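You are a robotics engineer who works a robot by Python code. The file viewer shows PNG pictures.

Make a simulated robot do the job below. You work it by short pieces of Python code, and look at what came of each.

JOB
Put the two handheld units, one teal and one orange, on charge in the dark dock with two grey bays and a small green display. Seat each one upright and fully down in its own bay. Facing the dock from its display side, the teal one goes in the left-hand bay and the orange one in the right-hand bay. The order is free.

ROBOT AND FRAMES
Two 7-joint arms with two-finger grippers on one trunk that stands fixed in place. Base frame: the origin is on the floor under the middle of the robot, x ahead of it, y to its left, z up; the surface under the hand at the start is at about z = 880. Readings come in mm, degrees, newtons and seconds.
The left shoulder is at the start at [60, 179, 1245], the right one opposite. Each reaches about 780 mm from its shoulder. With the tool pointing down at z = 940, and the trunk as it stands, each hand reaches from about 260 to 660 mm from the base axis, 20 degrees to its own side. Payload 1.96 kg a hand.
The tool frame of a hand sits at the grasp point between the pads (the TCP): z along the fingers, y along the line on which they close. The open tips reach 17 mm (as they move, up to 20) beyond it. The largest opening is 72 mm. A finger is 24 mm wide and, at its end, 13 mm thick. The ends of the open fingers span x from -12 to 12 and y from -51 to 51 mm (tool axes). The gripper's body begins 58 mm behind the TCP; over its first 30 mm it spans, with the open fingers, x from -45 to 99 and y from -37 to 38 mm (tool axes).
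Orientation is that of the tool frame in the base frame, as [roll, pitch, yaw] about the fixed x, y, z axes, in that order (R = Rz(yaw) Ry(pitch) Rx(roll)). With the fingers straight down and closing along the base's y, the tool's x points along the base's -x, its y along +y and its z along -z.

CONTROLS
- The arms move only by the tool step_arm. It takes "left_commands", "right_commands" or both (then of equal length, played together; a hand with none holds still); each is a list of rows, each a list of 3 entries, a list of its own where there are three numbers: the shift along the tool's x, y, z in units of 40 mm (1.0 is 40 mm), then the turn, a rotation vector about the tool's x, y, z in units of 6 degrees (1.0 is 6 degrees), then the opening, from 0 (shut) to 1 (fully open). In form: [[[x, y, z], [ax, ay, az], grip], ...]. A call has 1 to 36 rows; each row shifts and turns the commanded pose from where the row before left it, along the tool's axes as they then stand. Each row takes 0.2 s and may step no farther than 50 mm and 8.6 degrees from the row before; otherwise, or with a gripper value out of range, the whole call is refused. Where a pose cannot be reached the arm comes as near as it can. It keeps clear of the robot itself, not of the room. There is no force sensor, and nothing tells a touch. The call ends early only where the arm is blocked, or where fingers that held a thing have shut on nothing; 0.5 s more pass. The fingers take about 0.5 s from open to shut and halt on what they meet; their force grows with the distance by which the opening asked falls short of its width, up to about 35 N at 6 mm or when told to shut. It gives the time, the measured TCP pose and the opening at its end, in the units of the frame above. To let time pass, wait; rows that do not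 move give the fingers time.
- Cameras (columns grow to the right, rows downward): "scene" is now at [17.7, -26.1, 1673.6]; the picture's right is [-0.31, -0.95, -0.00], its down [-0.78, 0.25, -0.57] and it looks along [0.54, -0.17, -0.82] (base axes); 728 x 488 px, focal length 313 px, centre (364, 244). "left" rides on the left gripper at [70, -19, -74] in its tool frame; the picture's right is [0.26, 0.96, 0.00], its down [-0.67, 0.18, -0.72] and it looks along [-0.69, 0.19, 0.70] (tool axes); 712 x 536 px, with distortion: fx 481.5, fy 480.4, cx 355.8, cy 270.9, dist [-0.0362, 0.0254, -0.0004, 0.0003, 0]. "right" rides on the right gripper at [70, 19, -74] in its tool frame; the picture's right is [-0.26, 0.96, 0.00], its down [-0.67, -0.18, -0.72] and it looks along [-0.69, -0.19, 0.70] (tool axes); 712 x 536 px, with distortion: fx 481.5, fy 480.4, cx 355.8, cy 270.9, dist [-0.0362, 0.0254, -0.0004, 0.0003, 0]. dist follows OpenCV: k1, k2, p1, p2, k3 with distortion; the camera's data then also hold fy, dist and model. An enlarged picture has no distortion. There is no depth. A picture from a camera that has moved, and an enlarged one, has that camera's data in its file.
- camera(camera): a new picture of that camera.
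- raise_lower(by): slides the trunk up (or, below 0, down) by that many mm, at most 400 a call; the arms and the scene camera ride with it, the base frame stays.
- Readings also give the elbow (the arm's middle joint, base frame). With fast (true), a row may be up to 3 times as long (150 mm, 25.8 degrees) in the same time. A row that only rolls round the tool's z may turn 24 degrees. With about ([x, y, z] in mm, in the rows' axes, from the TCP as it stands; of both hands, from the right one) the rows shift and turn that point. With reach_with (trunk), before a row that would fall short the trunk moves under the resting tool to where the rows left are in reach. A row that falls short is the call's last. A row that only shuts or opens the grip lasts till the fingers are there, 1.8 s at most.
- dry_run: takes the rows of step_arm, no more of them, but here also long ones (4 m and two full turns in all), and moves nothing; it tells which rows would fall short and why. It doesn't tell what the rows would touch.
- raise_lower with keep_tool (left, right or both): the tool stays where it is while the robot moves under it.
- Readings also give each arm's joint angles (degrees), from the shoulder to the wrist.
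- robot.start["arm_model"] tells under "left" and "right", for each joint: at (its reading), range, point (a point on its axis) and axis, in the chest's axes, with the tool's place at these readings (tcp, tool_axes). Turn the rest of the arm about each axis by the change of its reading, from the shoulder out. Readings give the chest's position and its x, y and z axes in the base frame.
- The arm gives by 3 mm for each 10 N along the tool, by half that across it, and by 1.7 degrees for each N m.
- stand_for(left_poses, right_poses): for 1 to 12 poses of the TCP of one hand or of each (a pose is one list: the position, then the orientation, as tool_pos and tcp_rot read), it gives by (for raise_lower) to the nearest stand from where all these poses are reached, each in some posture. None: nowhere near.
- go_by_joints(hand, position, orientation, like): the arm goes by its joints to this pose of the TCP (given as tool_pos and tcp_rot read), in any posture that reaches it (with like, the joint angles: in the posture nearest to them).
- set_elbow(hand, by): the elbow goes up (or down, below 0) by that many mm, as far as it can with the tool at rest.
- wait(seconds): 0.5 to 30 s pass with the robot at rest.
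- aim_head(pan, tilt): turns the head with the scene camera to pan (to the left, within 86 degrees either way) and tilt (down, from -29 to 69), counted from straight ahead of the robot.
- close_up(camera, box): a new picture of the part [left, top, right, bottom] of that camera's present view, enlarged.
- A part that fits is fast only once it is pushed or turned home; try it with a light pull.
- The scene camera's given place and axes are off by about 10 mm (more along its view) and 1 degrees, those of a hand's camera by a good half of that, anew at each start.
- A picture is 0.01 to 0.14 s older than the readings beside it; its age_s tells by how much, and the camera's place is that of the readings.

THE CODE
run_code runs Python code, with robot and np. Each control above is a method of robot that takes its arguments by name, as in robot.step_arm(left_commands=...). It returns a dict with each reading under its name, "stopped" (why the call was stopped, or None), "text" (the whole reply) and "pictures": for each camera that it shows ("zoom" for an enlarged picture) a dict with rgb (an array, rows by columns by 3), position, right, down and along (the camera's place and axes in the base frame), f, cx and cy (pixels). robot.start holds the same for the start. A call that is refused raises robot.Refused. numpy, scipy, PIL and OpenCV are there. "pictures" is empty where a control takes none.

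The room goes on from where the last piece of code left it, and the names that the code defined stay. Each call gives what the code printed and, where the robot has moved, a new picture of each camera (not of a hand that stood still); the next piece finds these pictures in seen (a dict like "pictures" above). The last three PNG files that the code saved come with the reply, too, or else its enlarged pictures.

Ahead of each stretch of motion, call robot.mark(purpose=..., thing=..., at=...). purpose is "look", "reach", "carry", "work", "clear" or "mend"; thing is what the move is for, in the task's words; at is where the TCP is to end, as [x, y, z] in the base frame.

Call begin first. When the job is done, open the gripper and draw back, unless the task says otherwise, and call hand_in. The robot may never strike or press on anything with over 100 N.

Request:
begin()

```text
The code runs in /workdir/runs/start0.
time_s: 0.0
left_tool_pos: [340.4, 5.4, 1171.1]
left_tcp_rot: [-180.0, -0.1, -179.9]
left_finger_gap: 71.9
left_joint angles: [-26.7, 3.9, 5.1, 121.4, -0.4, 54.8, 32.0]
left_elbow: [108.5, 149.9, 1513.6]
right_tool_pos: [281.5, -368.8, 1172.1]
right_tcp_rot: [-180.0, -0.1, -179.9]
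right_finger_gap: 72.1
right_joint angles: [53.4, -3.7, 12.5, 129.6, 0.9, 54.0, -41.5]
right_elbow: [74.0, -186.8, 1519.0]
trunk travel left (down, up): [-790.0, 200.0]
chest position: [1.8, -1.2, 1244.9]
chest axes: [[1.0, 0.0004, -0.0008], [-0.0004, 1.0, 0.0008], [0.0008, -0.0008, 1.0]]
head pan, tilt: [-18.0, 55.4]
at 0 s; pictures: scene, right, left
```

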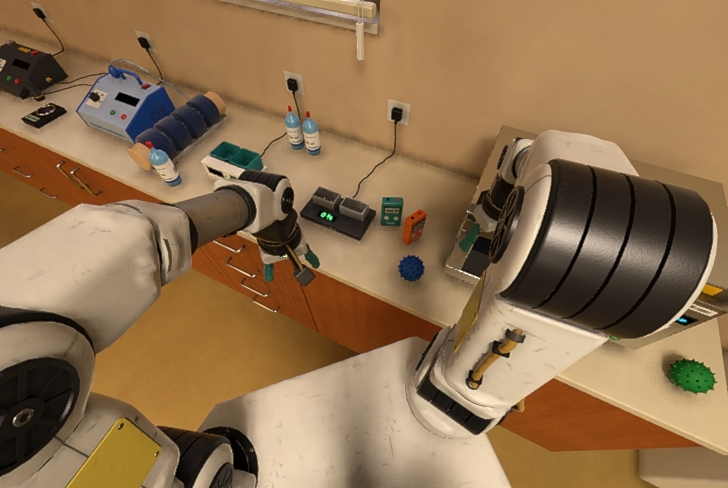

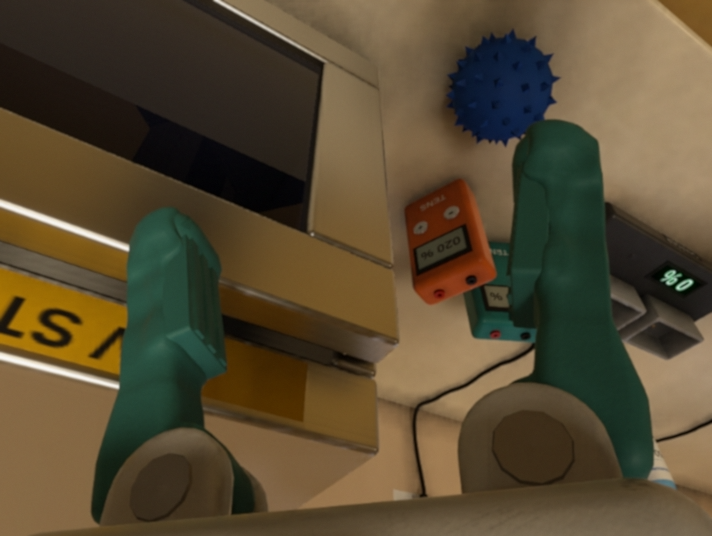

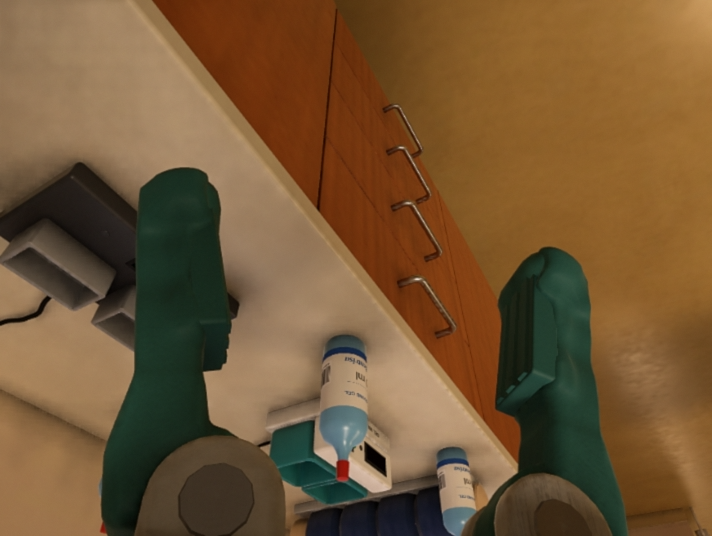

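```python
print(robot.start.keys())
for k,v in robot.start.items():
    if k not in('pictures','text'): print(k,v)
for k,p in robot.start['pictures'].items():
    print(k,{a:b for a,b in p.items() if a!='rgb'})
from PIL import Image
r=robot.close_up(camera='scene',box=[290,160,440,260])
z1=r['pictures']['zoom']; print({a:b for a,b in z1.items() if a!='rgb'}, z1['rgb'].shape)
```

```text
dict_keys(['stopped', 'text', 'time_s', 'left_tool_pos', 'left_tcp_rot', 'left_finger_gap', 'left_joint angles', 'left_elbow', 'right_tool_pos', 'right_tcp_rot', 'right_finger_gap', 'right_joint angles', 'right_elbow', 'trunk travel left (down, up)', 'chest position', 'chest axes', 'head pan, tilt', 'pictures', 'arm_model'])
stopped None
time_s 0.0
left_tool_pos [340.4, 5.4, 1171.1]
left_tcp_rot [-180.0, -0.1, -179.9]
left_finger_gap 71.9
left_joint angles [-26.7, 3.9, 5.1, 121.4, -0.4, 54.8, 32.0]
left_elbow [108.5, 149.9, 1513.6]
right_tool_pos [281.5, -368.8, 1172.1]
right_tcp_rot [-180.0, -0.1, -179.9]
right_finger_gap 72.1
right_joint angles [53.4, -3.7, 12.5, 129.6, 0.9, 54.0, -41.5]
right_elbow [74.0, -186.8, 1519.0]
trunk travel left (down, up) [-790.0, 200.0]
chest position [1.8, -1.2, 1244.9]
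chest axes [[1.0, 0.0004, -0.0008], [-0.0004, 1.0, 0.0008], [0.0008, -0.0008, 1.0]]
head pan, tilt [-18.0, 55.4]
arm_model {'left': {'at': [-26.67, 3.88, 5.06, 121.38, -0.41, 54.77, 31.97], 'range': [[-129.0, 129.0], [-18.0, 155.0], [-147.0, 147.0], [2.0, 147.0], [-164.0, 164.0], [-115.0, 55.0], [-172.0, 172.0]], 'point': [[59.1, 179.5, -99.7], [59.0, 179.6, 0.3], [63.8, 177.2, 81.1], [104.4, 153.4, 267.3], [190.9, 99.8, 237.9], [338.5, 7.7, 115.2], [338.6, 7.6, 45.2]], 'axis': [[-0.0008, 0.0008, 1.0], [0.4488, 0.8936, -0.0004], [-0.0596, 0.0295, -0.9978], [0.5256, 0.8507, -0.0062], [-0.6935, 0.4327, 0.5761], [0.5292, 0.8485, -0.0003], [-0.0007, 0.0008, 1.0]], 'slides': [False, False, False, False, False, False, False], 'tcp': [338.7, 7.5, -72.8], 'tool_axes': [[-1.0, -0.0004, -0.0007], [-0.0004, 1.0, -0.0008], [0.0007, -0.0008, -1.0]]}, 'right': {'at': [53.42, -3.7, 12.5, 129.59, 0.93, 54.04, -41.53], 'range': [[-129.0, 129.0], [-18.0, 155.0], [-147.0, 147.0], [2.0, 147.0], [-164.0, 164.0], [-115.0, 55.0], [-172.0, 172.0]], 'point': [[59.1, -177.6, -99.4], [59.0, -177.5, 0.6], [55.8, -173.3, 81.4], [74.4, -185.9, 272.1], [150.8, -252.7, 241.4], [279.9, -367.0, 116.5], [279.9, -367.1, 46.5]], 'axis': [[0.0008, -0.0008, -1.0], [0.8031, 0.5959, 0.0002], [-0.0393, 0.0527, 0.9978], [0.6553, 0.7553, -0.0141], [0.6064, -0.537, -0.5864], [0.6625, 0.7491, -0.0009], [0.0, -0.0013, -1.0]], 'slides': [False, False, False, False, False, False, False], 'tcp': [279.9, -367.3, -71.5], 'tool_axes': [[-1.0, -0.0006, 0.0], [-0.0006, 1.0, -0.0013], [0.0, -0.0013, -1.0]]}}
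scene {'position': array([  17.7,  -26.1, 1673.6]), 'right': array([-3.090e-01, -9.511e-01, -5.000e-04]), 'down': array([-0.7836,  0.2549, -0.5666]), 'along': array([ 0.539 , -0.1747, -0.824 ]), 'f': 312.7, 'cx': 364.0, 'cy': 244.0, 'age_s': 0.027}
right {'position': array([ 212. , -349.3, 1245.5]), 'right': array([ 0.2595,  0.9657, -0.    ]), 'down': array([ 0.6755, -0.1815,  0.7147]), 'along': array([ 0.6902, -0.1855, -0.6995]), 'f': 481.5, 'cx': 355.8, 'cy': 270.9, 'fy': 480.4, 'dist': array([-0.0362,  0.0254, -0.0004,  0.0003,  0.    ]), 'model': 'radial', 'age_s': 0.018}
left {'position': array([ 270.1,  -15.3, 1246.2]), 'right': array([-0.2622,  0.965 ,  0.0013]), 'down': array([0.6746, 0.1824, 0.7153]), 'along': array([ 0.6901,  0.1885, -0.6988]), 'f': 481.5, 'cx': 355.8, 'cy': 270.9, 'fy': 480.4, 'dist': array([-0.0362,  0.0254, -0.0004,  0.0003,  0.    ]), 'model': 'radial', 'age_s': 0.032}
{'position': array([  17.7,  -26.1, 1673.6]), 'right': array([-3.090e-01, -9.511e-01, -5.000e-04]), 'down': array([-0.7836,  0.2549, -0.5666]), 'along': array([ 0.539 , -0.1747, -0.824 ]), 'f': 1517.8, 'cx': 359.1, 'cy': 409.0, 'age_s': 0.027} (488, 728, 3)
at 0 s; pictures: 002_zoom.png
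```

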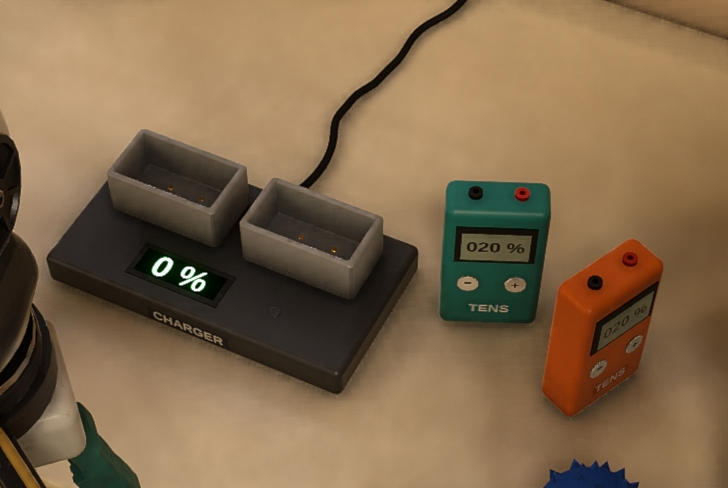

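```python
Z={}
def zoom(cam,box,name):
    r=robot.close_up(camera=cam,box=box)
    z=r['pictures']['zoom']; Z[name]=z
    Image.fromarray(z['rgb']).save(name+'.png')
    print(name,{a:(np.round(b,4).tolist() if not isinstance(b,str) else b) for a,b in z.items() if a!='rgb'}, z['rgb'].shape)
    return z
zoom('scene',[295,175,385,245],'s_dock')
zoom('scene',[365,185,445,250],'s_units')
zoom('right',[380,150,712,400],'r_units')
```

```text
s_dock {'position': [17.7, -26.1, 1673.6], 'right': [-0.309, -0.9511, -0.0005], 'down': [-0.7836, 0.2549, -0.5666], 'along': [0.539, -0.1747, -0.824], 'f': 2180.1, 'cx': 531.3, 'cy': 481.0, 'age_s': 0.027} (488, 728, 3)
s_units {'position': [17.7, -26.1, 1673.6], 'right': [-0.309, -0.9511, -0.0005], 'down': [-0.7836, 0.2549, -0.5666], 'along': [0.539, -0.1747, -0.824], 'f': 2347.8, 'cx': 56.2, 'cy': 443.0, 'age_s': 0.027} (488, 728, 3)
r_units {'position': [212.0, -349.3, 1245.5], 'right': [0.2595, 0.9657, -0.0], 'down': [0.6755, -0.1815, 0.7147], 'along': [0.6902, -0.1855, -0.6995], 'f': 1019.1, 'cx': -51.3, 'cy': 260.2, 'age_s': 0.018} (539, 712, 3)
at 0 s; pictures: s_dock.png, s_units.png, r_units.png
```

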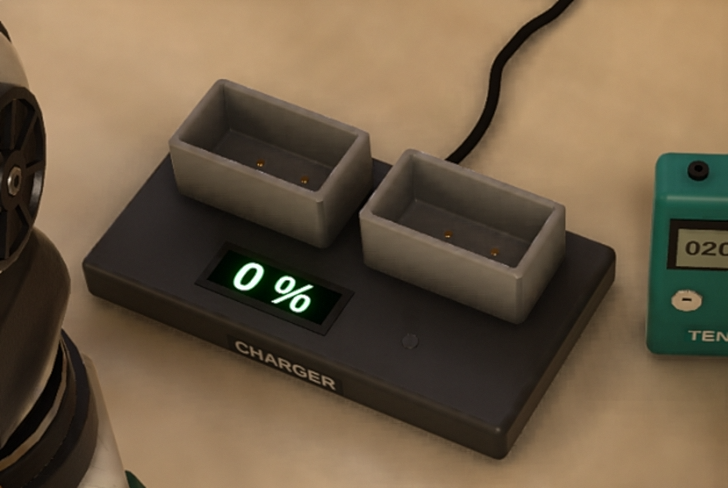

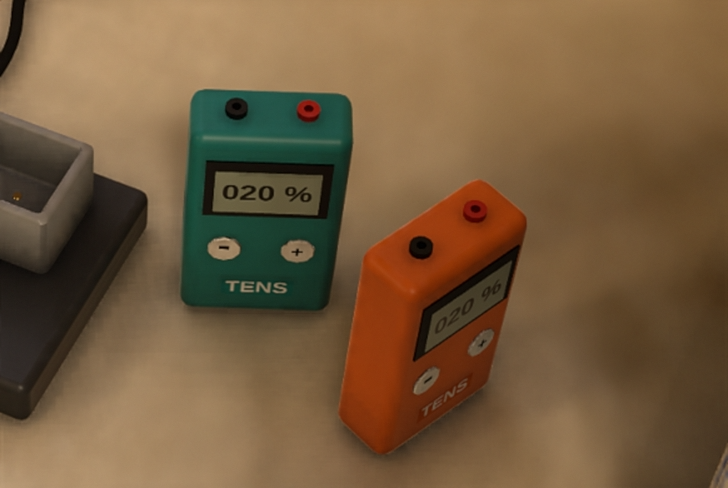

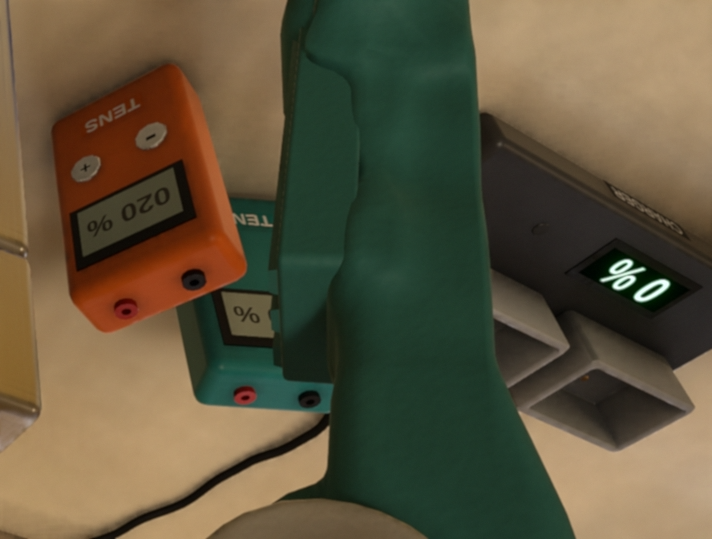

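```python
import cv2
from scipy.spatial.transform import Rotation as Rot
def ray(p,uv):
    u,v=uv
    if 'dist' in p and p.get('dist') is not None:
        K=np.array([[p['f'],0,p['cx']],[0,p.get('fy',p['f']),p['cy']],[0,0,1.]])
        x,y=cv2.undistortPoints(np.array([[[u,v]]],float),K,np.array(p['dist'],float))[0,0]
    else:
        x=(u-p['cx'])/p['f']; y=(v-p['cy'])/p.get('fy',p['f'])
    d=x*np.array(p['right'])+y*np.array(p['down'])+np.array(p['along'])
    return np.array(p['position'],float), d/np.linalg.norm(d)
def onz(p,uv,z):
    o,d=ray(p,uv); return o+d*(z-o[2])/d[2]
def tri(*obs):
    A=np.zeros((3,3));b=np.zeros(3);R=[]
    for p,uv in obs:
        o,d=ray(p,uv);M=np.eye(3)-np.outer(d,d);A+=M;b+=M@o;R.append((o,M))
    x=np.linalg.solve(A,b)
    return np.round(x,1),[round(float(np.linalg.norm(M@(x-o))),1) for o,M in R]
def proj(p,X):
    X=np.atleast_2d(np.array(X,float))-np.array(p['position'])
    x=X@np.array(p['right']);y=X@np.array(p['down']);z=X@np.array(p['along'])
    x=x/z;y=y/z
    if p.get('dist') is not None:
        k1,k2,p1,p2,k3=p['dist'];r2=x*x+y*y;s=1+k1*r2+k2*r2**2+k3*r2**3
        x,y=x*s+2*p1*x*y+p2*(r2+2*x*x), y*s+p1*(r2+2*y*y)+2*p2*x*y
    return np.c_[p['f']*x+p['cx'],p.get('fy',p['f'])*y+p['cy']]
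S=Z['s_units'];Rr=Z['r_units'];D=Z['s_dock']
for n,a,b in [('o blk',(421,246),(194,279)),('o red',(475,210),(125,308)),('t blk',(236,107),(309,399)),('t red',(308,109),(245,397)),('o -',(426,380),(151,136)),('o +',(481,343),(86,168))]:
    print(n,tri((S,a),(Rr,b)))
for n,a,b in [('led',(410,340),(540,228)),('bayL front-left',(170,143),(692,407)),('bayL back-left',(221,80),(617,449)),('bayL front-right',(321,198),(587,361)),('disp FR',(325,335),(617,239))]:
    print(n,tri((D,a),(Rr,b)))
zoom('left',[0,140,260,370],'l_dock')
```

```text
o blk (array([ 515.3, -333.2,  976.2]), [2.3, 2.3])
o red (array([ 527.6, -361.4,  973.6]), [2.0, 2.0])
t blk (array([ 604.7, -291.3,  976.5]), [1.6, 1.6])
t red (array([ 594.9, -318.3,  976.9]), [1.3, 1.3])
o - (array([ 498.5, -338.1,  907.9]), [2.9, 2.9])
o + (array([ 510.7, -367.8,  905.5]), [2.7, 2.7])
led (array([ 618.2, -162.4,  890.6]), [2.5, 2.5])
bayL front-left (array([741.6, -83.1, 923.4]), [1.3, 1.3])
bayL back-left (array([ 772.5, -114.9,  924.5]), [1.6, 1.6])
bayL front-right (array([ 689.2, -141.9,  920.5]), [1.2, 1.2])
disp FR (array([ 632.2, -126.4,  892.9]), [1.7, 1.7])
l_dock {'position': [270.1, -15.3, 1246.2], 'right': [-0.2622, 0.965, 0.0013], 'down': [0.6746, 0.1824, 0.7153], 'along': [0.6901, 0.1885, -0.6988], 'f': 1111.0, 'cx': 839.0, 'cy': 306.3, 'age_s': 0.032} (539, 712, 3)
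at 0 s; pictures: l_dock.png
```

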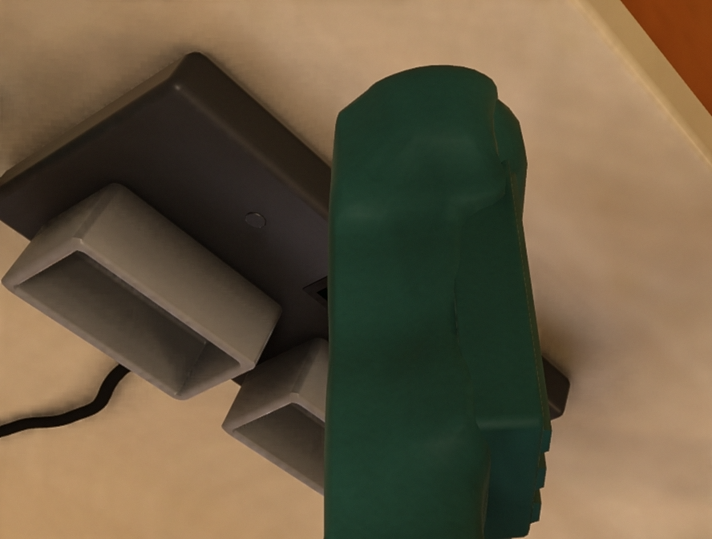

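```python
L=Z['l_dock']
print('led LR',tri((L,(256,219)),(Rr,(540,228))))
print('led LS',tri((L,(256,219)),(D,(410,340))))
print('led all',tri((L,(256,219)),(D,(410,340)),(Rr,(540,228))))
for n,a,b in [('R FR',(524,268),(80,237)),('R BR',(566,204),(2,283)),('R BL',(410,149),(180,399)),('R FL',(360,212),(253,368)),('L BR',(370,132),(222,427)),('L FR',(321,198),(295,394)),('base FR top',(499,432),(178,87))]:
    print(n,tri((D,a),(L,b)))
print('R FL LR',tri((L,(253,368)),(Rr,(569,345))))
print('L FR LR',tri((L,(295,394)),(Rr,(587,361))))
for zz in (860,870,880):
    print(zz,[onz(S,uv,zz).round(1) for uv in [(183,303),(328,309),(340,415),(384,455),(487,385)]])
    print(zz,[onz(Rr,uv,zz).round(1) for uv in [(54,123),(172,63)]])
    print(zz,[onz(D,uv,zz).round(1) for uv in [(88,292),(500,461),(613,280)]],onz(L,(195,52),zz).round(1))
```

```text
led LR (array([ 615.2, -164.8,  899.6]), [7.1, 7.1])
led LS (array([ 594. , -155.9,  928.3]), [1.9, 1.9])
led all (array([ 615.6, -163.9,  898.9]), [7.6, 1.8, 6.8])
R FR (array([ 605.4, -212.1,  943. ]), [1.5, 1.5])
R BR (array([ 626.8, -238.4,  952.7]), [1.6, 1.6])
R BL (array([ 671.8, -180.6,  960.4]), [1.1, 1.1])
R FL (array([ 640.3, -149.1,  963.3]), [1.1, 1.1])
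L BR (array([ 687.1, -166.5,  960.3]), [1.0, 1.0])
L FR (array([ 654.3, -135.2,  962.1]), [1.1, 1.1])
base FR top (array([ 542.8, -179.5,  919.9]), [3.4, 3.4])
R FL LR (array([ 664.7, -158. ,  935.2]), [8.2, 8.2])
L FR LR (array([ 685.8, -144.8,  930.4]), [7.4, 7.4])
860 [array([ 603.6, -274.5,  860. ]), array([ 580.8, -333.7,  860. ]), array([ 526.4, -317.5,  860. ]), array([ 501.6, -327.3,  860. ]), array([ 521.5, -383.2,  860. ])]
860 [array([ 515.3, -379. ,  860. ]), array([ 495.6, -321.1,  860. ])]
860 [array([721. , -29.7, 860. ]), array([ 564.8, -188.4,  860. ]), array([ 649.9, -272.6,  860. ])] [ 577.7 -199.9  860. ]
870 [array([ 596.4, -271.4,  870. ]), array([ 573.9, -329.9,  870. ]), array([ 520.1, -313.9,  870. ]), array([ 495.7, -323.6,  870. ]), array([ 515.3, -378.8,  870. ])]
870 [array([ 507.4, -378.2,  870. ]), array([ 488.2, -321.9,  870. ])]
870 [array([712.4, -29.6, 870. ]), array([ 558.1, -186.5,  870. ]), array([ 642.1, -269.6,  870. ])] [ 569.8 -195.1  870. ]
880 [array([ 589.2, -268.4,  880. ]), array([ 567. , -326.2,  880. ]), array([ 513.9, -310.3,  880. ]), array([ 489.7, -319.9,  880. ]), array([ 509.1, -374.4,  880. ])]
880 [array([ 499.6, -377.4,  880. ]), array([ 480.9, -322.6,  880. ])]
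880 [array([703.7, -29.6, 880. ]), array([ 551.4, -184.5,  880. ]), array([ 634.3, -266.6,  880. ])] [ 561.8 -190.3  880. ]
at 0 s; pictures: none, as the robot has not moved
```

```python
zoom('scene',[400,110,580,300],'s_mach')
zoom('right',[200,0,560,536],'r_mach')
zoom('scene',[215,160,345,300],'s_lhand')
```

```text
s_mach {'position': [17.7, -26.1, 1673.6], 'right': [-0.309, -0.9511, -0.0005], 'down': [-0.7836, 0.2549, -0.5666], 'along': [0.539, -0.1747, -0.824], 'f': 803.2, 'cx': 40.4, 'cy': 344.2, 'age_s': 0.027} (488, 728, 3)
r_mach {'position': [212.0, -349.3, 1245.5], 'right': [0.2595, 0.9657, -0.0], 'down': [0.6755, -0.1815, 0.7147], 'along': [0.6902, -0.1855, -0.6995], 'f': 477.4, 'cx': 351.3, 'cy': 272.0, 'age_s': 0.018} (539, 712, 3)
s_lhand {'position': [17.7, -26.1, 1673.6], 'right': [-0.309, -0.9511, -0.0005], 'down': [-0.7836, 0.2549, -0.5666], 'along': [0.539, -0.1747, -0.824], 'f': 1090.1, 'cx': 656.8, 'cy': 292.8, 'age_s': 0.027} (488, 728, 3)
at 0 s; pictures: s_mach.png, r_mach.png, s_lhand.png
```

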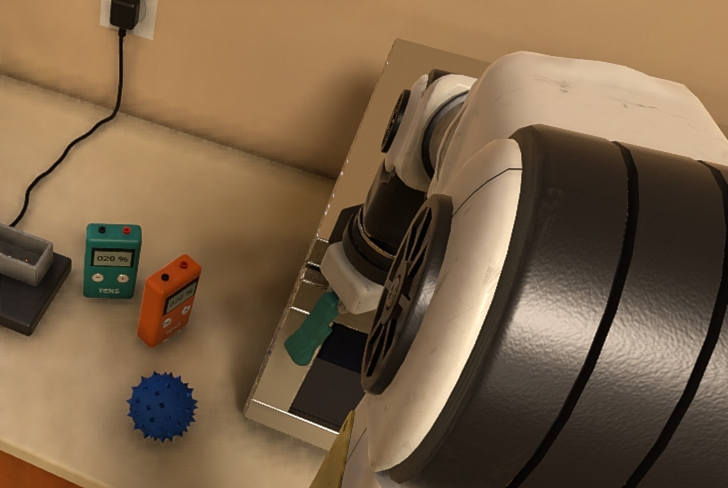

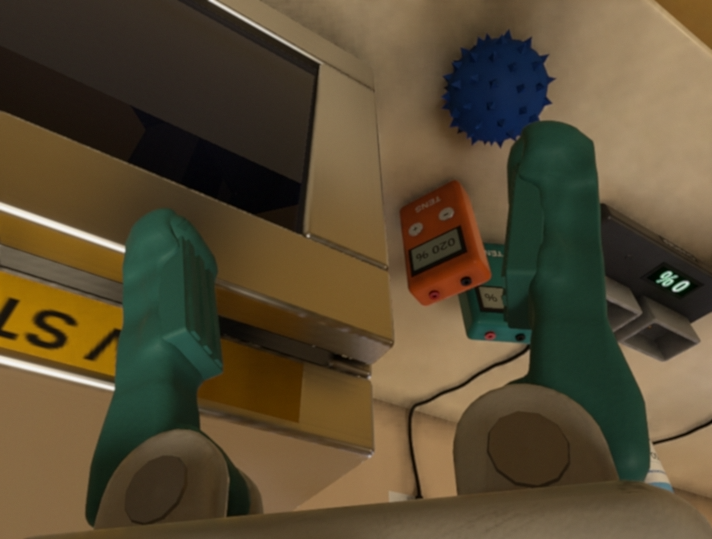

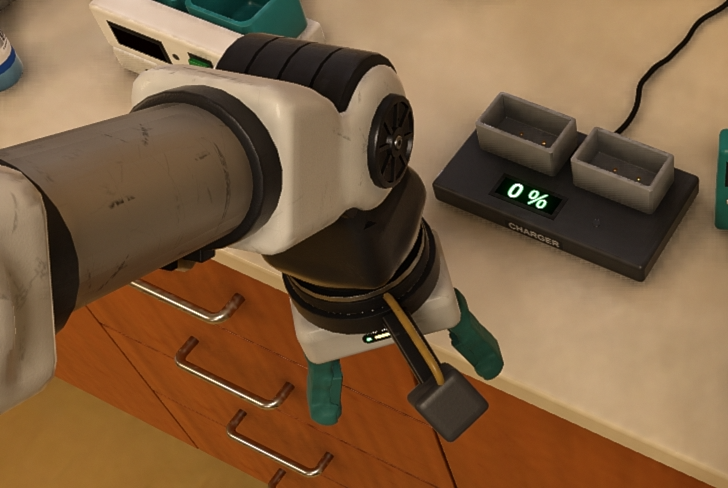

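```python
SM=Z['s_mach'];RM=Z['r_mach']
print('body top FL',tri((SM,(316,238)),(RM,(372,452))))
print('door top',tri((SM,(303,277)),(RM,(394,345))))
print('door top2',tri((SM,(288,306)),(RM,(388,268))))
print('door bottom',tri((SM,(252,402)),(RM,(374,90))))
print('bottom',tri((SM,(244,413)),(RM,(374,65))))
print('ball',tri((SM,(162,405)),(RM,(498,88))))
for zz in (1080,1100,1120): print('top back',onz(SM,(396,40),zz).round())
AM=robot.start['arm_model']
def fk(hand,q,chest=np.array([1.8,-1.2,1244.9])):
    m=AM[hand];R=np.eye(3);t=np.zeros(3);pts=[]
    for i in range(7):
        a=np.array(m['axis'][i]);a=a/np.linalg.norm(a);p=np.array(m['point'][i])
        pts.append(R@p+t+chest)
        Ri=Rot.from_rotvec(a*np.radians(q[i]-m['at'][i])).as_matrix()
        t=R@(p-Ri@p)+t;R=R@Ri
    return R@np.array(m['tcp'])+t+chest,R@np.array(m['tool_axes']).T,np.array(pts)
p,R,pts=fk('right',[0,90,0,2,0,0,0]);print(p,pts.round(),np.linalg.norm(pts[5]-pts[1]))
for e in (2,10,15,20,25,30,40,50):
    p,R,pts=fk('right',[0,90,0,e,0,0,0]);print(e,np.linalg.norm(pts[5]-pts[1]))
```

```text
body top FL (array([ 378.4, -385.8, 1170.4]), [0.5, 0.5])
door top (array([ 363.6, -373.9, 1137.7]), [1.8, 1.8])
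door top2 (array([ 366.3, -374.1, 1093.1]), [1.7, 1.7])
door bottom (array([ 355.8, -371.6,  938.2]), [2.8, 2.8])
bottom (array([ 353.5, -368.8,  913.7]), [6.4, 6.4])
ball (array([ 391.2, -287.4,  913.9]), [5.2, 5.2])
top back [ 698. -700. 1080.]
top back [ 675. -678. 1100.]
top back [ 652. -655. 1120.]
[ 832.69015185 -178.8106291  1228.70743034] [[  61. -179. 1146.]
 [  61. -179. 1246.]
 [ 142. -179. 1246.]
 [ 331. -179. 1211.]
 [ 432. -179. 1242.]
 [ 645. -179. 1235.]
 [ 715. -179. 1233.]] 584.099499614998
2 584.099499614998
10 586.8012390349521
15 587.0461321682362
20 586.1795361426623
25 584.2031271969888
30 581.120728851688
40 571.6639552790143
50 557.8824407574972
at 0 s; pictures: none, as the robot has not moved
```

```python
zoom('right',[40,190,330,536],'r_f1')
zoom('right',[400,100,712,536],'r_f2')
zoom('scene',[245,215,335,295],'s_lf')
```

```text
r_f1 {'position': [212.0, -349.3, 1245.5], 'right': [0.2595, 0.9657, -0.0], 'down': [0.6755, -0.1815, 0.7147], 'along': [0.6902, -0.1855, -0.6995], 'f': 738.1, 'cx': 557.4, 'cy': 125.5, 'age_s': 0.018} (539, 712, 3)
r_f2 {'position': [212.0, -349.3, 1245.5], 'right': [0.2595, 0.9657, -0.0], 'down': [0.6755, -0.1815, 0.7147], 'along': [0.6902, -0.1855, -0.6995], 'f': 586.4, 'cx': 269.0, 'cy': 210.9, 'age_s': 0.018} (539, 712, 3)
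s_lf {'position': [17.7, -26.1, 1673.6], 'right': [-0.309, -0.9511, -0.0005], 'down': [-0.7836, 0.2549, -0.5666], 'along': [0.539, -0.1747, -0.824], 'f': 1907.6, 'cx': 815.4, 'cy': 176.9, 'age_s': 0.027} (488, 728, 3)
at 0 s; pictures: r_f1.png, r_f2.png, s_lf.png
```

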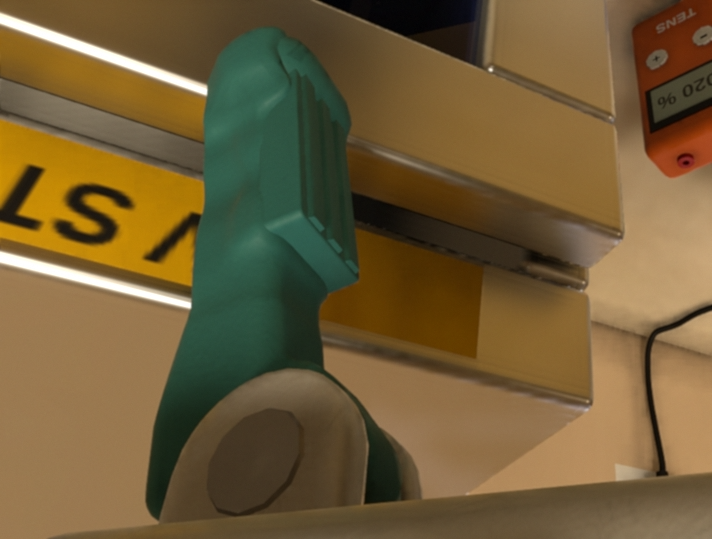

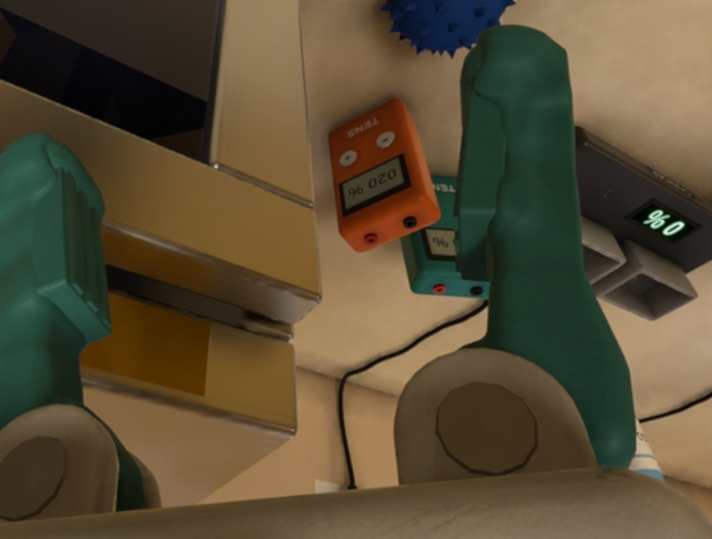

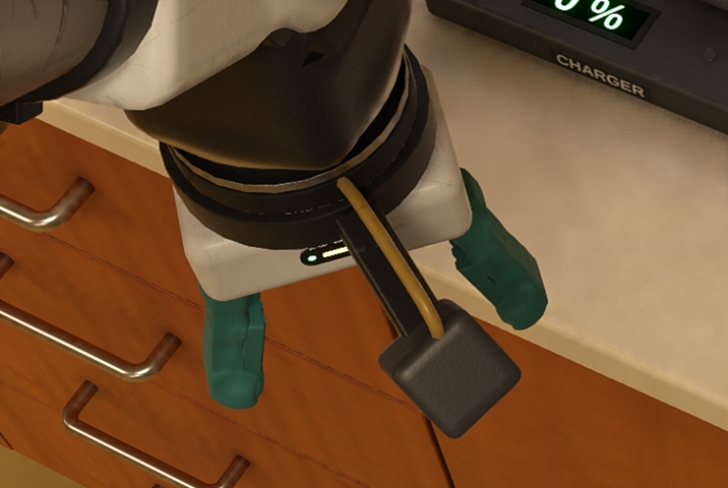

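```python
def Rm(rpy): return Rot.from_euler('xyz',rpy,degrees=True).as_matrix()
def rpy(R): return Rot.from_matrix(R).as_euler('xyz',degrees=True)
P0=np.array(robot.start['right_tool_pos']);R0=Rm(robot.start['right_tcp_rot'])
def ontoolx(p,uv,x,P=P0,R=R0):
    o,d=ray(p,uv);o=R.T@(o-P);d=R.T@d
    return (o+d*(x-o[0])/d[0]).round(1)
F1=Z['r_f1'];F2=Z['r_f2']
print('cam in tool',R0.T@(np.array(F1['position'])-P0))
for n,uv,x in [('pad near base',(303,215),10),('pad near tip',(293,78),10),('pad far base',(358,280),-10),('pad far tip',(349,135),-10),('knuckle',(255,460),15),('tip',(262,28),8),('outer mid',(200,200),8),('outer base',(147,490),8)]:
    print('F1',n,ontoolx(F1,uv,x))
for n,uv,x in [('pad near base',(460,210),10),('pad near tip',(468,85),10),('pad far base',(462,278),-10),('knuckle',(487,427),15),('tip',(510,26),8),('outer tip',(568,55),8),('outer mid',(578,200),8),('outer base',(634,430),8)]:
    print('F2',n,ontoolx(F2,uv,x))
for zz in (922,935):
  print(zz)
  for n,c in [('L',[(168,143),(221,78),(372,131),(322,200)]),('R',[(359,212),(410,148),(567,203),(524,270)])]:
    q=np.array([onz(D,uv,zz) for uv in c]);print(n,q.mean(0).round(1),[round(np.linalg.norm(q[i]-q[i-1]),1) for i in range(4)],np.degrees(np.arctan2(*(q[0]+q[1]-q[2]-q[3])[[1,0]])))
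for n,c in [('teal',[(189,139),(191,89),(351,93),(352,143)]),('orange',[(361,256),(482,177),(529,216),(411,299)])]:
    q=np.array([onz(S,uv,973) for uv in c]);print(n,q.mean(0).round(1),[round(np.linalg.norm(q[i]-q[i-1]),1) for i in range(4)],q.round())
```

```text
cam in tool [ 69.59386154  19.62127062 -73.27864747]
F1 pad near base [ 10.  -27.6 -19.9]
F1 pad near tip [ 10.  -36.4   6.8]
F1 pad far base [-10.  -31.1 -15.9]
F1 pad far tip [-10.  -39.1  14.3]
F1 knuckle [ 15.  -21.2 -50.3]
F1 tip [  8.  -48.3  24.9]
F1 outer mid [  8.  -45.9 -12.3]
F1 outer base [  8.  -37.4 -49.1]
F2 pad near base [ 10.   29.5 -19.5]
F2 pad near tip [10.  36.5  6.7]
F2 pad far base [-10.   29.9 -15.9]
F2 knuckle [ 15.   25.1 -50.4]
F2 tip [ 8.  47.8 23.8]
F2 outer tip [ 8.  53.4 11.5]
F2 outer mid [  8.   44.2 -19.6]
F2 outer base [  8.   38.9 -49.3]
922
L [ 733.4 -129.5  922. ] [np.float64(82.2), np.float64(47.4), np.float64(81.6), np.float64(48.1)] 46.584489188479346
R [ 663.3 -203.3  922. ] [np.float64(83.0), np.float64(45.4), np.float64(80.7), np.float64(44.5)] 47.1733512838173
935
L [ 721.  -127.7  935. ] [np.float64(80.8), np.float64(46.6), np.float64(80.2), np.float64(47.3)] 46.584489188479346
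R [ 652.1 -200.2  935. ] [np.float64(81.6), np.float64(44.6), np.float64(79.3), np.float64(43.7)] 47.17335128381732
teal [ 600.7 -305.5  973. ] [np.float64(64.7), np.float64(27.0), np.float64(64.5), np.float64(26.9)] [[ 599. -270.  973.]
 [ 624. -280.  973.]
 [ 602. -341.  973.]
 [ 577. -331.  973.]]
orange [ 521.4 -347.5  973. ] [np.float64(27.2), np.float64(64.3), np.float64(25.7), np.float64(63.9)] [[ 523. -313.  973.]
 [ 545. -373.  973.]
 [ 521. -382.  973.]
 [ 497. -323.  973.]]
at 0 s; pictures: none, as the robot has not moved
```

```python
from scipy.optimize import least_squares
sc=robot.start['pictures']['scene']
e1,e2=onz(sc,(340,277),868),onz(sc,(440,322),868);print('counter edge',e1,e2,np.degrees(np.arctan2(*(e1-e2)[[1,0]])))
print('mach top back',onz(SM,(396,40),1170))
CH=np.array([1.8,-1.2,1244.9])
lo=np.array(AM['right']['range'])[:,0];hi=np.array(AM['right']['range'])[:,1]
def toolR(az,th):
    a=np.radians(az);t=np.radians(th);l=np.array([np.cos(a),np.sin(a),0]);up=np.array([0,0,1.])
    z=l*np.sin(t)-up*np.cos(t);x=l*np.cos(t)+up*np.sin(t)
    return np.c_[x,np.cross(z,x),z]
mo=np.array([363.6,-373.9]);mu=np.array([np.cos(np.radians(-45)),np.sin(np.radians(-45))]);mv=np.array([-mu[1],mu[0]])
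def dmach(P):
    P=np.atleast_2d(P);u=(P[:,:2]-mo)@mu;v=(P[:,:2]-mo)@mv;z=P[:,2]
    def b(u0,u1,zt): return np.sqrt(np.maximum(0,np.maximum(u0-u,u-u1))**2+np.maximum(0,np.maximum(v,-420-v))**2+np.maximum(0,z-zt)**2)
    return np.minimum(b(0,25,1140),b(17,400,1172))
def clear(q,ch):
    p,R,pts=fk('right',q,ch)
    s=np.linspace(0,1,25)[:,None]
    c=[dmach(pts[4]+(pts[5]-pts[4])*s).min()-35,dmach(pts[3]+(pts[4]-pts[3])*s).min()-55,dmach(pts[5]+(p-R[:,2]*70-pts[5])*s).min()-50,dmach(p-R[:,2]*70*s).min()-50]
    return np.round(c)
def ik(P,R,ch,q0,w=1e-3,qref=None):
    qref=q0 if qref is None else qref
    def f(q):
        p,Rq,_=fk('right',q,ch)
        return np.r_[p-P,np.degrees(Rot.from_matrix(Rq@R.T).as_rotvec())*3,w*(q-qref)]
    s=least_squares(f,np.clip(q0,lo+1.1,hi-1.1),bounds=(lo+1,hi-1),max_nfev=60)
    return s.x,np.linalg.norm(s.fun[:6])
def lv(az): return np.array([np.cos(np.radians(az)),np.sin(np.radians(az)),0])
T={'teal':(np.array([600.7,-305.5,965])-15*lv(70),toolR(70,40)),'bayL':(np.array([730,-129.5,995])-15*lv(47),toolR(47,40)),
   'orange':(np.array([521.4,-347.5,962])-8*lv(113),toolR(113,18)),'bayR':(np.array([662,-203,992])-8*lv(47),toolR(47,18))}
rng=np.random.default_rng(0)
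import time;t0=time.time()
for n,(P,R) in T.items():
    ch=CH+[0,0,-80];sol=[]
    for i in range(25):
        q,e=ik(P,R,ch,np.array([rng.uniform(-30,60),rng.uniform(60,120),rng.uniform(-140,140),rng.uniform(20,60),rng.uniform(-160,160),rng.uniform(-110,50),rng.uniform(-170,170)]))
        if e<1: sol.append(q)
    print(n,len(sol),time.time()-t0)
    for q in sorted(sol,key=lambda q:q[2]): print('  ',q.round(),fk('right',q,ch)[2][3].round(),clear(q,ch))
```

```text
counter edge [455.26942811 -94.28678629 868.        ] [ 241.69140238 -311.70492201  868.        ] 45.51048313940452
mach top back [ 595.10434624 -598.00739079 1170.        ]
teal 12 1.5178680419921875
   [   1.   92.  -82.   50.  -59. -103. -119.] [ 330. -216. 1149.] [ 58.  63.  43. 112.]
   [   1.   91.  -79.   50.  -62. -101. -120.] [ 330. -217. 1155.] [ 58.  62.  43. 112.]
   [  14.   72.  -30.   50. -110.  -82. -121.] [ 315. -261. 1219.] [ 44.  31.  43. 112.]
   [  26.   69.   -3.   50. -135.  -73. -115.] [ 298. -296. 1230.] [ 19.   4.  43. 112.]
   [  28.   69.    2.   50. -140.  -72. -114.] [ 294. -303. 1230.] [ 14.  -0.  43. 112.]
   [  29.   69.    5.   50. -143.  -71. -113.] [ 292. -306. 1230.] [ 11.  -3.  43. 112.]
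   [  32.   70.   11.   50. -148.  -70. -111.] [ 288. -314. 1229.] [  5.  -9.  43. 112.]
   [ 50.  81.  57.  50. 162. -68. -92.] [ 257. -365. 1189.] [-35. -53.  43. 112.]
   [ 54.  92.  80.  50. 135. -73. -83.] [ 247. -376. 1152.] [-35. -55.  43. 112.]
   [ 54.  96.  89.  50. 126. -76. -81.] [ 246. -376. 1137.] [-35. -55.  43. 112.]
   [ 53. 105. 108.  50. 106. -84. -77.] [ 246. -368. 1104.] [-35. -55.  43. 112.]
   [ 50. 111. 122.  50.  92. -89. -76.] [ 250. -357. 1084.] [-35. -55.  43. 112.]
bayL 23 3.258753538131714
   [-11.  86. -66.  32. -73. -68. -77.] [ 332. -159. 1172.] [193. 162. 246. 322.]
   [  -5.   78.  -35.   32. -105.  -60.  -77.] [ 332. -176. 1193.] [179. 148. 246. 322.]
   [  2.  76.  -9.  32.  49.  54. 107.] [ 330. -195. 1200.] [160. 131. 246. 322.]
   [  2.  76.  -9.  32.  49.  54. 107.] [ 330. -195. 1200.] [160. 131. 246. 322.]
   [   6.   75.    4.   32. -145.  -52.  -70.] [ 329. -205. 1200.] [149. 121. 246. 322.]
   [   8.   76.   10.   32. -151.  -51.  -69.] [ 329. -210. 1200.] [143. 116. 246. 322.]
   [  10.   76.   16.   32. -158.  -50.  -67.] [ 328. -215. 1199.] [138. 111. 246. 322.]
   [  10.   76.   17.   32. -159.  -50.  -66.] [ 328. -216. 1199.] [137. 110. 246. 322.]
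   [ 10.  76.  19.  32.  19.  50. 114.] [ 328. -217. 1198.] [135. 109. 246. 322.]
   [  11.   76.   19.   32. -162.  -50.  -66.] [ 328. -217. 1198.] [135. 108. 246. 322.]
   [ 11.  77.  22.  32.  16.  50. 115.] [ 328. -219. 1197.] [133. 106. 246. 322.]
   [ 18.  81.  49.  32. 163. -50. -56.] [ 326. -237. 1184.] [110.  82. 246. 322.]
   [ 18.  81.  49.  32. -17.  50. 124.] [ 326. -237. 1184.] [110.  82. 246. 322.]
   [ 19.  82.  53.  32. 159. -50. -55.] [ 325. -239. 1182.] [108.  79. 246. 322.]
   [ 20.  84.  60.  32. 150. -51. -52.] [ 325. -243. 1177.] [103.  74. 246. 322.]
   [ 21.  87.  70.  32. 139. -53. -50.] [ 324. -246. 1170.] [ 97.  69. 246. 322.]
   [ 21.  87.  70.  32. -42.  53. 130.] [ 324. -246. 1169.] [ 97.  68. 246. 322.]
   [ 21.  87.  71.  32. 137. -53. -49.] [ 324. -247. 1169.] [ 97.  68. 246. 322.]
   [ 22.  92.  86.  32. 120. -56. -46.] [ 323. -249. 1156.] [ 91.  63. 246. 322.]
   [ 22.  92.  87.  32. 119. -56. -46.] [ 323. -249. 1155.] [ 91.  63. 246. 322.]
   [ 22.  97. 104.  32. 102. -61. -44.] [ 323. -247. 1141.] [ 92.  64. 246. 322.]
   [ 22.  97. 105.  32. 100. -61. -44.] [ 323. -247. 1140.] [ 93.  64. 246. 322.]
   [ 15. 107. 143.  32.  64. -70. -46.] [ 323. -229. 1115.] [111.  83. 246. 322.]
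orange 10 4.4713850021362305
   [  15.   61.  -19.   61. -151.  -76. -151.] [ 302. -256. 1266.] [55. 56. 56. 69.]
   [  22.   60.   -5.   61. -163.  -74. -145.] [ 292. -278. 1270.] [45. 45. 56. 69.]
   [  44.   66.   37.   61.  159.  -75. -127.] [ 260. -343. 1252.] [ 8.  9. 56. 69.]
   [  51.   72.   53.   61.  143.  -78. -121.] [ 249. -365. 1231.] [-11. -11.  56.  69.]
   [  51.   72.   54.   61.  142.  -79. -120.] [ 248. -366. 1229.] [-12. -12.  56.  69.]
   [  53.   75.   60.   61.  135.  -81. -118.] [ 244. -373. 1218.] [-20. -22.  56.  69.]
   [  55.   80.   68.   61.  127.  -84. -115.] [ 239. -381. 1201.] [-32. -36.  56.  69.]
   [  58.   89.   84.   61.  111.  -91. -111.] [ 234. -389. 1166.] [-35. -50.  56.  69.]
   [  58.   92.   88.   61.  106.  -94. -110.] [ 233. -389. 1155.] [-35. -49.  56.  69.]
   [  57.  103.  105.   61.   89. -103. -109.] [ 234. -382. 1116.] [-35. -55.  56.  69.]
bayR 19 6.138608455657959
   [  -9.  110. -141.   48.  -22. -101.  -64.] [ 324. -161. 1099.] [171. 149. 216. 252.]
   [  -9.  110. -139.   48.  -23. -101.  -64.] [ 324. -160. 1100.] [172. 150. 216. 252.]
   [ -16.  101. -116.   48.  -47.  -95.  -72.] [ 327. -137. 1127.] [190. 172. 216. 252.]
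   [ -18.   94. -100.   48.  -63.  -90.  -76.] [ 328. -128. 1152.] [197. 181. 216. 252.]
   [-18.  88. -87.  48. -76. -85. -78.] [ 328. -127. 1173.] [199. 184. 216. 252.]
   [-18.  87. -84.  48. -79. -84. -78.] [ 328. -127. 1178.] [199. 184. 216. 252.]
   [-17.  81. -72.  48. -91. -79. -78.] [ 327. -132. 1197.] [199. 184. 216. 252.]
   [-16.  78. -66.  48. -97. -77. -78.] [ 326. -135. 1206.] [197. 182. 216. 252.]
   [ -15.   76.  -59.   48. -104.  -74.  -78.] [ 325. -141. 1216.] [194. 180. 216. 252.]
   [ -13.   73.  -52.   48. -111.  -71.  -77.] [ 324. -148. 1225.] [191. 177. 216. 252.]
   [ -11.   71.  -48.   48. -115.  -70.  -76.] [ 324. -152. 1230.] [188. 174. 216. 252.]
   [  -2.   66.  -23.   48. -139.  -63.  -70.] [ 320. -181. 1249.] [171. 152. 216. 252.]
   [ 21.  67.  32.  48. 163. -59. -49.] [ 310. -254. 1243.] [109.  87. 216. 252.]
   [ 29.  75.  58.  48. 135. -64. -40.] [ 307. -283. 1217.] [ 75.  51. 216. 252.]
   [ 31.  78.  65.  48. 128. -66. -38.] [ 306. -288. 1209.] [ 68.  44. 216. 252.]
   [ 33.  90.  90.  48. 100. -75. -33.] [ 305. -298. 1168.] [ 53.  22. 216. 252.]
   [ 33.  92.  95.  48.  95. -77. -33.] [ 306. -297. 1160.] [ 51.  20. 216. 252.]
   [ 30. 102. 119.  48.  71. -87. -34.] [ 307. -286. 1124.] [ 59.  28. 216. 252.]
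   [ 27. 106. 128.  48.  62. -90. -36.] [ 309. -277. 1111.] [ 66.  37. 216. 252.]
at 0 s; pictures: none, as the robot has not moved
```

```python
def camat(P,R):
    return dict(position=P+R@np.array([70,19,-74.]),right=R@np.array([-.26,.965,0]),down=R@np.array([-.675,-.182,-.715]),along=R@np.array([-.69,-.186,.6995]),f=481.5,cx=355.8,cy=270.9)
q0=np.array(robot.start['right_joint angles'])
objs=np.array([[600,-305,973],[521,-347,973],[663,-203,922],[733,-129,922]])
for P,az,th,j3 in [((630,-240,1150),66,48,-30),((635,-235,1150),62,45,-30),((620,-250,1160),70,50,-30),((620,-250,1160),70,50,-45)]:
    P=np.array(P,float);R=toolR(az,th)
    qr=np.array([5,70,j3,50,-110,-65,-100.])
    q,e=ik(P,R,CH,qr,w=np.array([0,0,.05,0,0,0,0]))
    print(P,az,th,q.round(1),e,'\n',proj(camat(P,R),objs).round().tolist())
    for s in np.linspace(0,1,11):
        qq=q0+(q-q0)*s;p,Rq,pts=fk('right',qq,CH)
        print('   ',round(s,1),p.round(),Rq[:,2].round(2),'wr',pts[5].round(),'el',pts[3].round(),clear(qq,CH),dmach(p+Rq@[80,19,-74]).round())
```

```text
[ 630. -240. 1150.] 66 48 [   5.6   59.9  -30.    56.3 -104.6  -82.3 -110.3] 5.007180509353587e-13 
 [[436.0, 399.0], [364.0, 532.0], [430.0, 203.0], [453.0, 55.0]]
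    0.0 [ 282. -369. 1173.] [ 0. -0. -1.] wr [ 282. -368. 1361.] el [  76. -187. 1517.] [170. 347.  56.  20.] [167.]
    0.1 [ 331. -435. 1183.] [ 0.13 -0.25 -0.96] wr [ 307. -389. 1363.] el [  95. -210. 1514.] [162. 328.  29. -39.] [101.]
    0.2 [ 388. -490. 1201.] [ 0.29 -0.44 -0.85] wr [ 333. -408. 1361.] el [ 117. -230. 1507.] [154. 307.  39. -21.] [80.]
    0.3 [ 449. -525. 1225.] [ 0.48 -0.54 -0.69] wr [ 360. -423. 1355.] el [ 142. -245. 1497.] [148. 286.  52.   3.] [100.]
    0.4 [ 512. -536. 1249.] [ 0.66 -0.54 -0.52] wr [ 388. -435. 1347.] el [ 168. -255. 1484.] [140. 264.  64.  27.] [126.]
    0.5 [ 573. -520. 1266.] [ 0.82 -0.42 -0.38] wr [ 418. -442. 1338.] el [ 195. -261. 1468.] [131. 242.  73.  54.] [153.]
    0.6 [ 624. -480. 1271.] [ 0.93 -0.2  -0.3 ] wr [ 448. -442. 1327.] el [ 221. -261. 1449.] [120. 220.  90.  90.] [172.]
    0.7 [ 659. -422. 1259.] [ 0.95  0.08 -0.3 ] wr [ 480. -436. 1315.] el [ 247. -257. 1428.] [113. 199.  97. 114.] [203.]
    0.8 [ 672. -355. 1231.] [ 0.85  0.36 -0.38] wr [ 511. -422. 1303.] el [ 270. -248. 1405.] [114. 181.  99. 142.] [242.]
    0.9 [ 661. -291. 1192.] [ 0.63  0.58 -0.52] wr [ 543. -400. 1290.] el [ 290. -236. 1381.] [125. 169. 110. 167.] [277.]
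    1.0 [ 630. -240. 1150.] [ 0.3   0.68 -0.67] wr [ 573. -368. 1276.] el [ 306. -220. 1355.] [150. 163. 135. 186.] [301.]
[ 635. -235. 1150.] 62 45 [   3.4   57.7  -30.    59.1 -106.8  -77.4 -106.7] 8.377919349002156e-12 
 [[441.0, 392.0], [379.0, 526.0], [420.0, 195.0], [433.0, 43.0]]
    0.0 [ 282. -369. 1173.] [ 0. -0. -1.] wr [ 282. -368. 1361.] el [  76. -187. 1517.] [170. 347.  56.  20.] [167.]
    0.1 [ 330. -433. 1182.] [ 0.12 -0.24 -0.96] wr [ 307. -387. 1363.] el [  95. -209. 1514.] [162. 329.  29. -40.] [103.]
    0.2 [ 385. -485. 1200.] [ 0.28 -0.43 -0.86] wr [ 333. -404. 1361.] el [ 116. -228. 1507.] [155. 309.  38. -22.] [80.]
    0.3 [ 446. -519. 1223.] [ 0.46 -0.54 -0.71] wr [ 360. -418. 1356.] el [ 140. -242. 1498.] [149. 288.  50.   1.] [99.]
    0.4 [ 509. -528. 1246.] [ 0.64 -0.54 -0.55] wr [ 388. -428. 1348.] el [ 166. -252. 1486.] [141. 267.  62.  24.] [125.]
    0.5 [ 570. -512. 1262.] [ 0.81 -0.43 -0.41] wr [ 418. -433. 1339.] el [ 193. -256. 1471.] [132. 246.  72.  52.] [150.]
    0.6 [ 621. -472. 1267.] [ 0.92 -0.22 -0.33] wr [ 449. -432. 1329.] el [ 219. -256. 1453.] [123. 225.  91.  91.] [170.]
    0.7 [ 657. -415. 1256.] [ 0.94  0.05 -0.33] wr [ 480. -424. 1318.] el [ 244. -250. 1434.] [119. 206. 102. 118.] [203.]
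    0.8 [ 672. -348. 1229.] [ 0.85  0.32 -0.42] wr [ 512. -409. 1307.] el [ 267. -241. 1412.] [122. 190. 107. 148.] [246.]
    0.9 [ 663. -285. 1191.] [ 0.64  0.53 -0.56] wr [ 543. -385. 1296.] el [ 287. -227. 1389.] [137. 180. 122. 174.] [285.]
    1.0 [ 635. -235. 1150.] [ 0.33  0.62 -0.71] wr [ 573. -352. 1283.] el [ 303. -211. 1364.] [162. 176. 147. 194.] [312.]
[ 620. -250. 1160.] 70 50 [   8.    60.7  -30.    53.9 -104.3  -87.8 -112.7] 6.847276563683132e-12 
 [[436.0, 384.0], [356.0, 510.0], [443.0, 198.0], [476.0, 58.0]]
    0.0 [ 282. -369. 1173.] [ 0. -0. -1.] wr [ 282. -368. 1361.] el [  76. -187. 1517.] [170. 347.  56.  20.] [167.]
    0.1 [ 333. -438. 1184.] [ 0.14 -0.25 -0.96] wr [ 306. -390. 1364.] el [  95. -211. 1513.] [162. 328.  30. -38.] [100.]
    0.2 [ 390. -495. 1205.] [ 0.31 -0.45 -0.84] wr [ 332. -411. 1362.] el [ 117. -231. 1507.] [156. 307.  41. -17.] [82.]
    0.3 [ 452. -532. 1232.] [ 0.5  -0.55 -0.67] wr [ 358. -428. 1358.] el [ 142. -246. 1496.] [151. 285.  57.  10.] [104.]
    0.4 [ 515. -544. 1258.] [ 0.68 -0.54 -0.49] wr [ 386. -442. 1350.] el [ 168. -258. 1483.] [143. 263.  71.  36.] [133.]
    0.5 [ 574. -528. 1278.] [ 0.85 -0.41 -0.34] wr [ 415. -451. 1341.] el [ 194. -264. 1467.] [134. 241.  81.  63.] [162.]
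    0.6 [ 624. -487. 1283.] [ 0.95 -0.18 -0.25] wr [ 445. -453. 1331.] el [ 221. -266. 1448.] [124. 219.  95.  95.] [182.]
    0.7 [ 657. -428. 1271.] [ 0.96  0.11 -0.26] wr [ 476. -449. 1319.] el [ 246. -263. 1427.] [115. 198.  98. 115.] [209.]
    0.8 [ 667. -361. 1242.] [ 0.85  0.4  -0.35] wr [ 508. -437. 1308.] el [ 269. -256. 1403.] [112. 178.  97. 138.] [242.]
    0.9 [ 654. -298. 1202.] [ 0.6   0.62 -0.49] wr [ 540. -416. 1295.] el [ 289. -245. 1378.] [120. 164. 105. 158.] [271.]
    1.0 [ 620. -250. 1160.] [ 0.26  0.72 -0.64] wr [ 571. -385. 1281.] el [ 306. -231. 1352.] [141. 156. 126. 173.] [289.]
[ 620. -250. 1160.] 70 50 [   2.    64.8  -45.    53.9  -91.7  -93.6 -113.5] 9.626528611426029e-13 
 [[436.0, 384.0], [356.0, 510.0], [443.0, 198.0], [476.0, 58.0]]
    0.0 [ 282. -369. 1173.] [ 0. -0. -1.] wr [ 282. -368. 1361.] el [  76. -187. 1517.] [170. 347.  56.  20.] [167.]
    0.1 [ 332. -441. 1181.] [ 0.15 -0.25 -0.96] wr [ 304. -395. 1361.] el [  96. -212. 1513.] [160. 326.  27. -41.] [97.]
    0.2 [ 385. -503. 1199.] [ 0.31 -0.45 -0.84] wr [ 326. -419. 1357.] el [ 120. -233. 1505.] [150. 303.  36. -23.] [74.]
    0.3 [ 441. -547. 1224.] [ 0.48 -0.57 -0.67] wr [ 350. -441. 1350.] el [ 146. -249. 1494.] [143. 279.  49.   2.] [93.]
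    0.4 [ 500. -567. 1250.] [ 0.66 -0.58 -0.48] wr [ 376. -458. 1340.] el [ 174. -260. 1479.] [133. 255.  62.  28.] [121.]
    0.5 [ 558. -557. 1271.] [ 0.82 -0.47 -0.32] wr [ 403. -469. 1330.] el [ 203. -264. 1461.] [123. 232.  71.  49.] [151.]
    0.6 [ 610. -519. 1279.] [ 0.94 -0.25 -0.22] wr [ 433. -472. 1320.] el [ 230. -263. 1441.] [113. 209.  78.  77.] [173.]
    0.7 [ 648. -457. 1269.] [ 0.97  0.05 -0.22] wr [ 465. -467. 1311.] el [ 256. -257. 1418.] [104. 188.  85.  95.] [193.]
    0.8 [ 664. -383. 1242.] [ 0.87  0.37 -0.32] wr [ 500. -452. 1302.] el [ 279. -246. 1393.] [102. 170.  87. 122.] [226.]
    0.9 [ 654. -310. 1202.] [ 0.63  0.61 -0.48] wr [ 536. -425. 1293.] el [ 299. -230. 1366.] [113. 159.  98. 149.] [262.]
    1.0 [ 620. -250. 1160.] [ 0.26  0.72 -0.64] wr [ 571. -385. 1281.] el [ 314. -212. 1339.] [141. 157. 126. 173.] [289.]
at 0 s; pictures: none, as the robot has not moved
```

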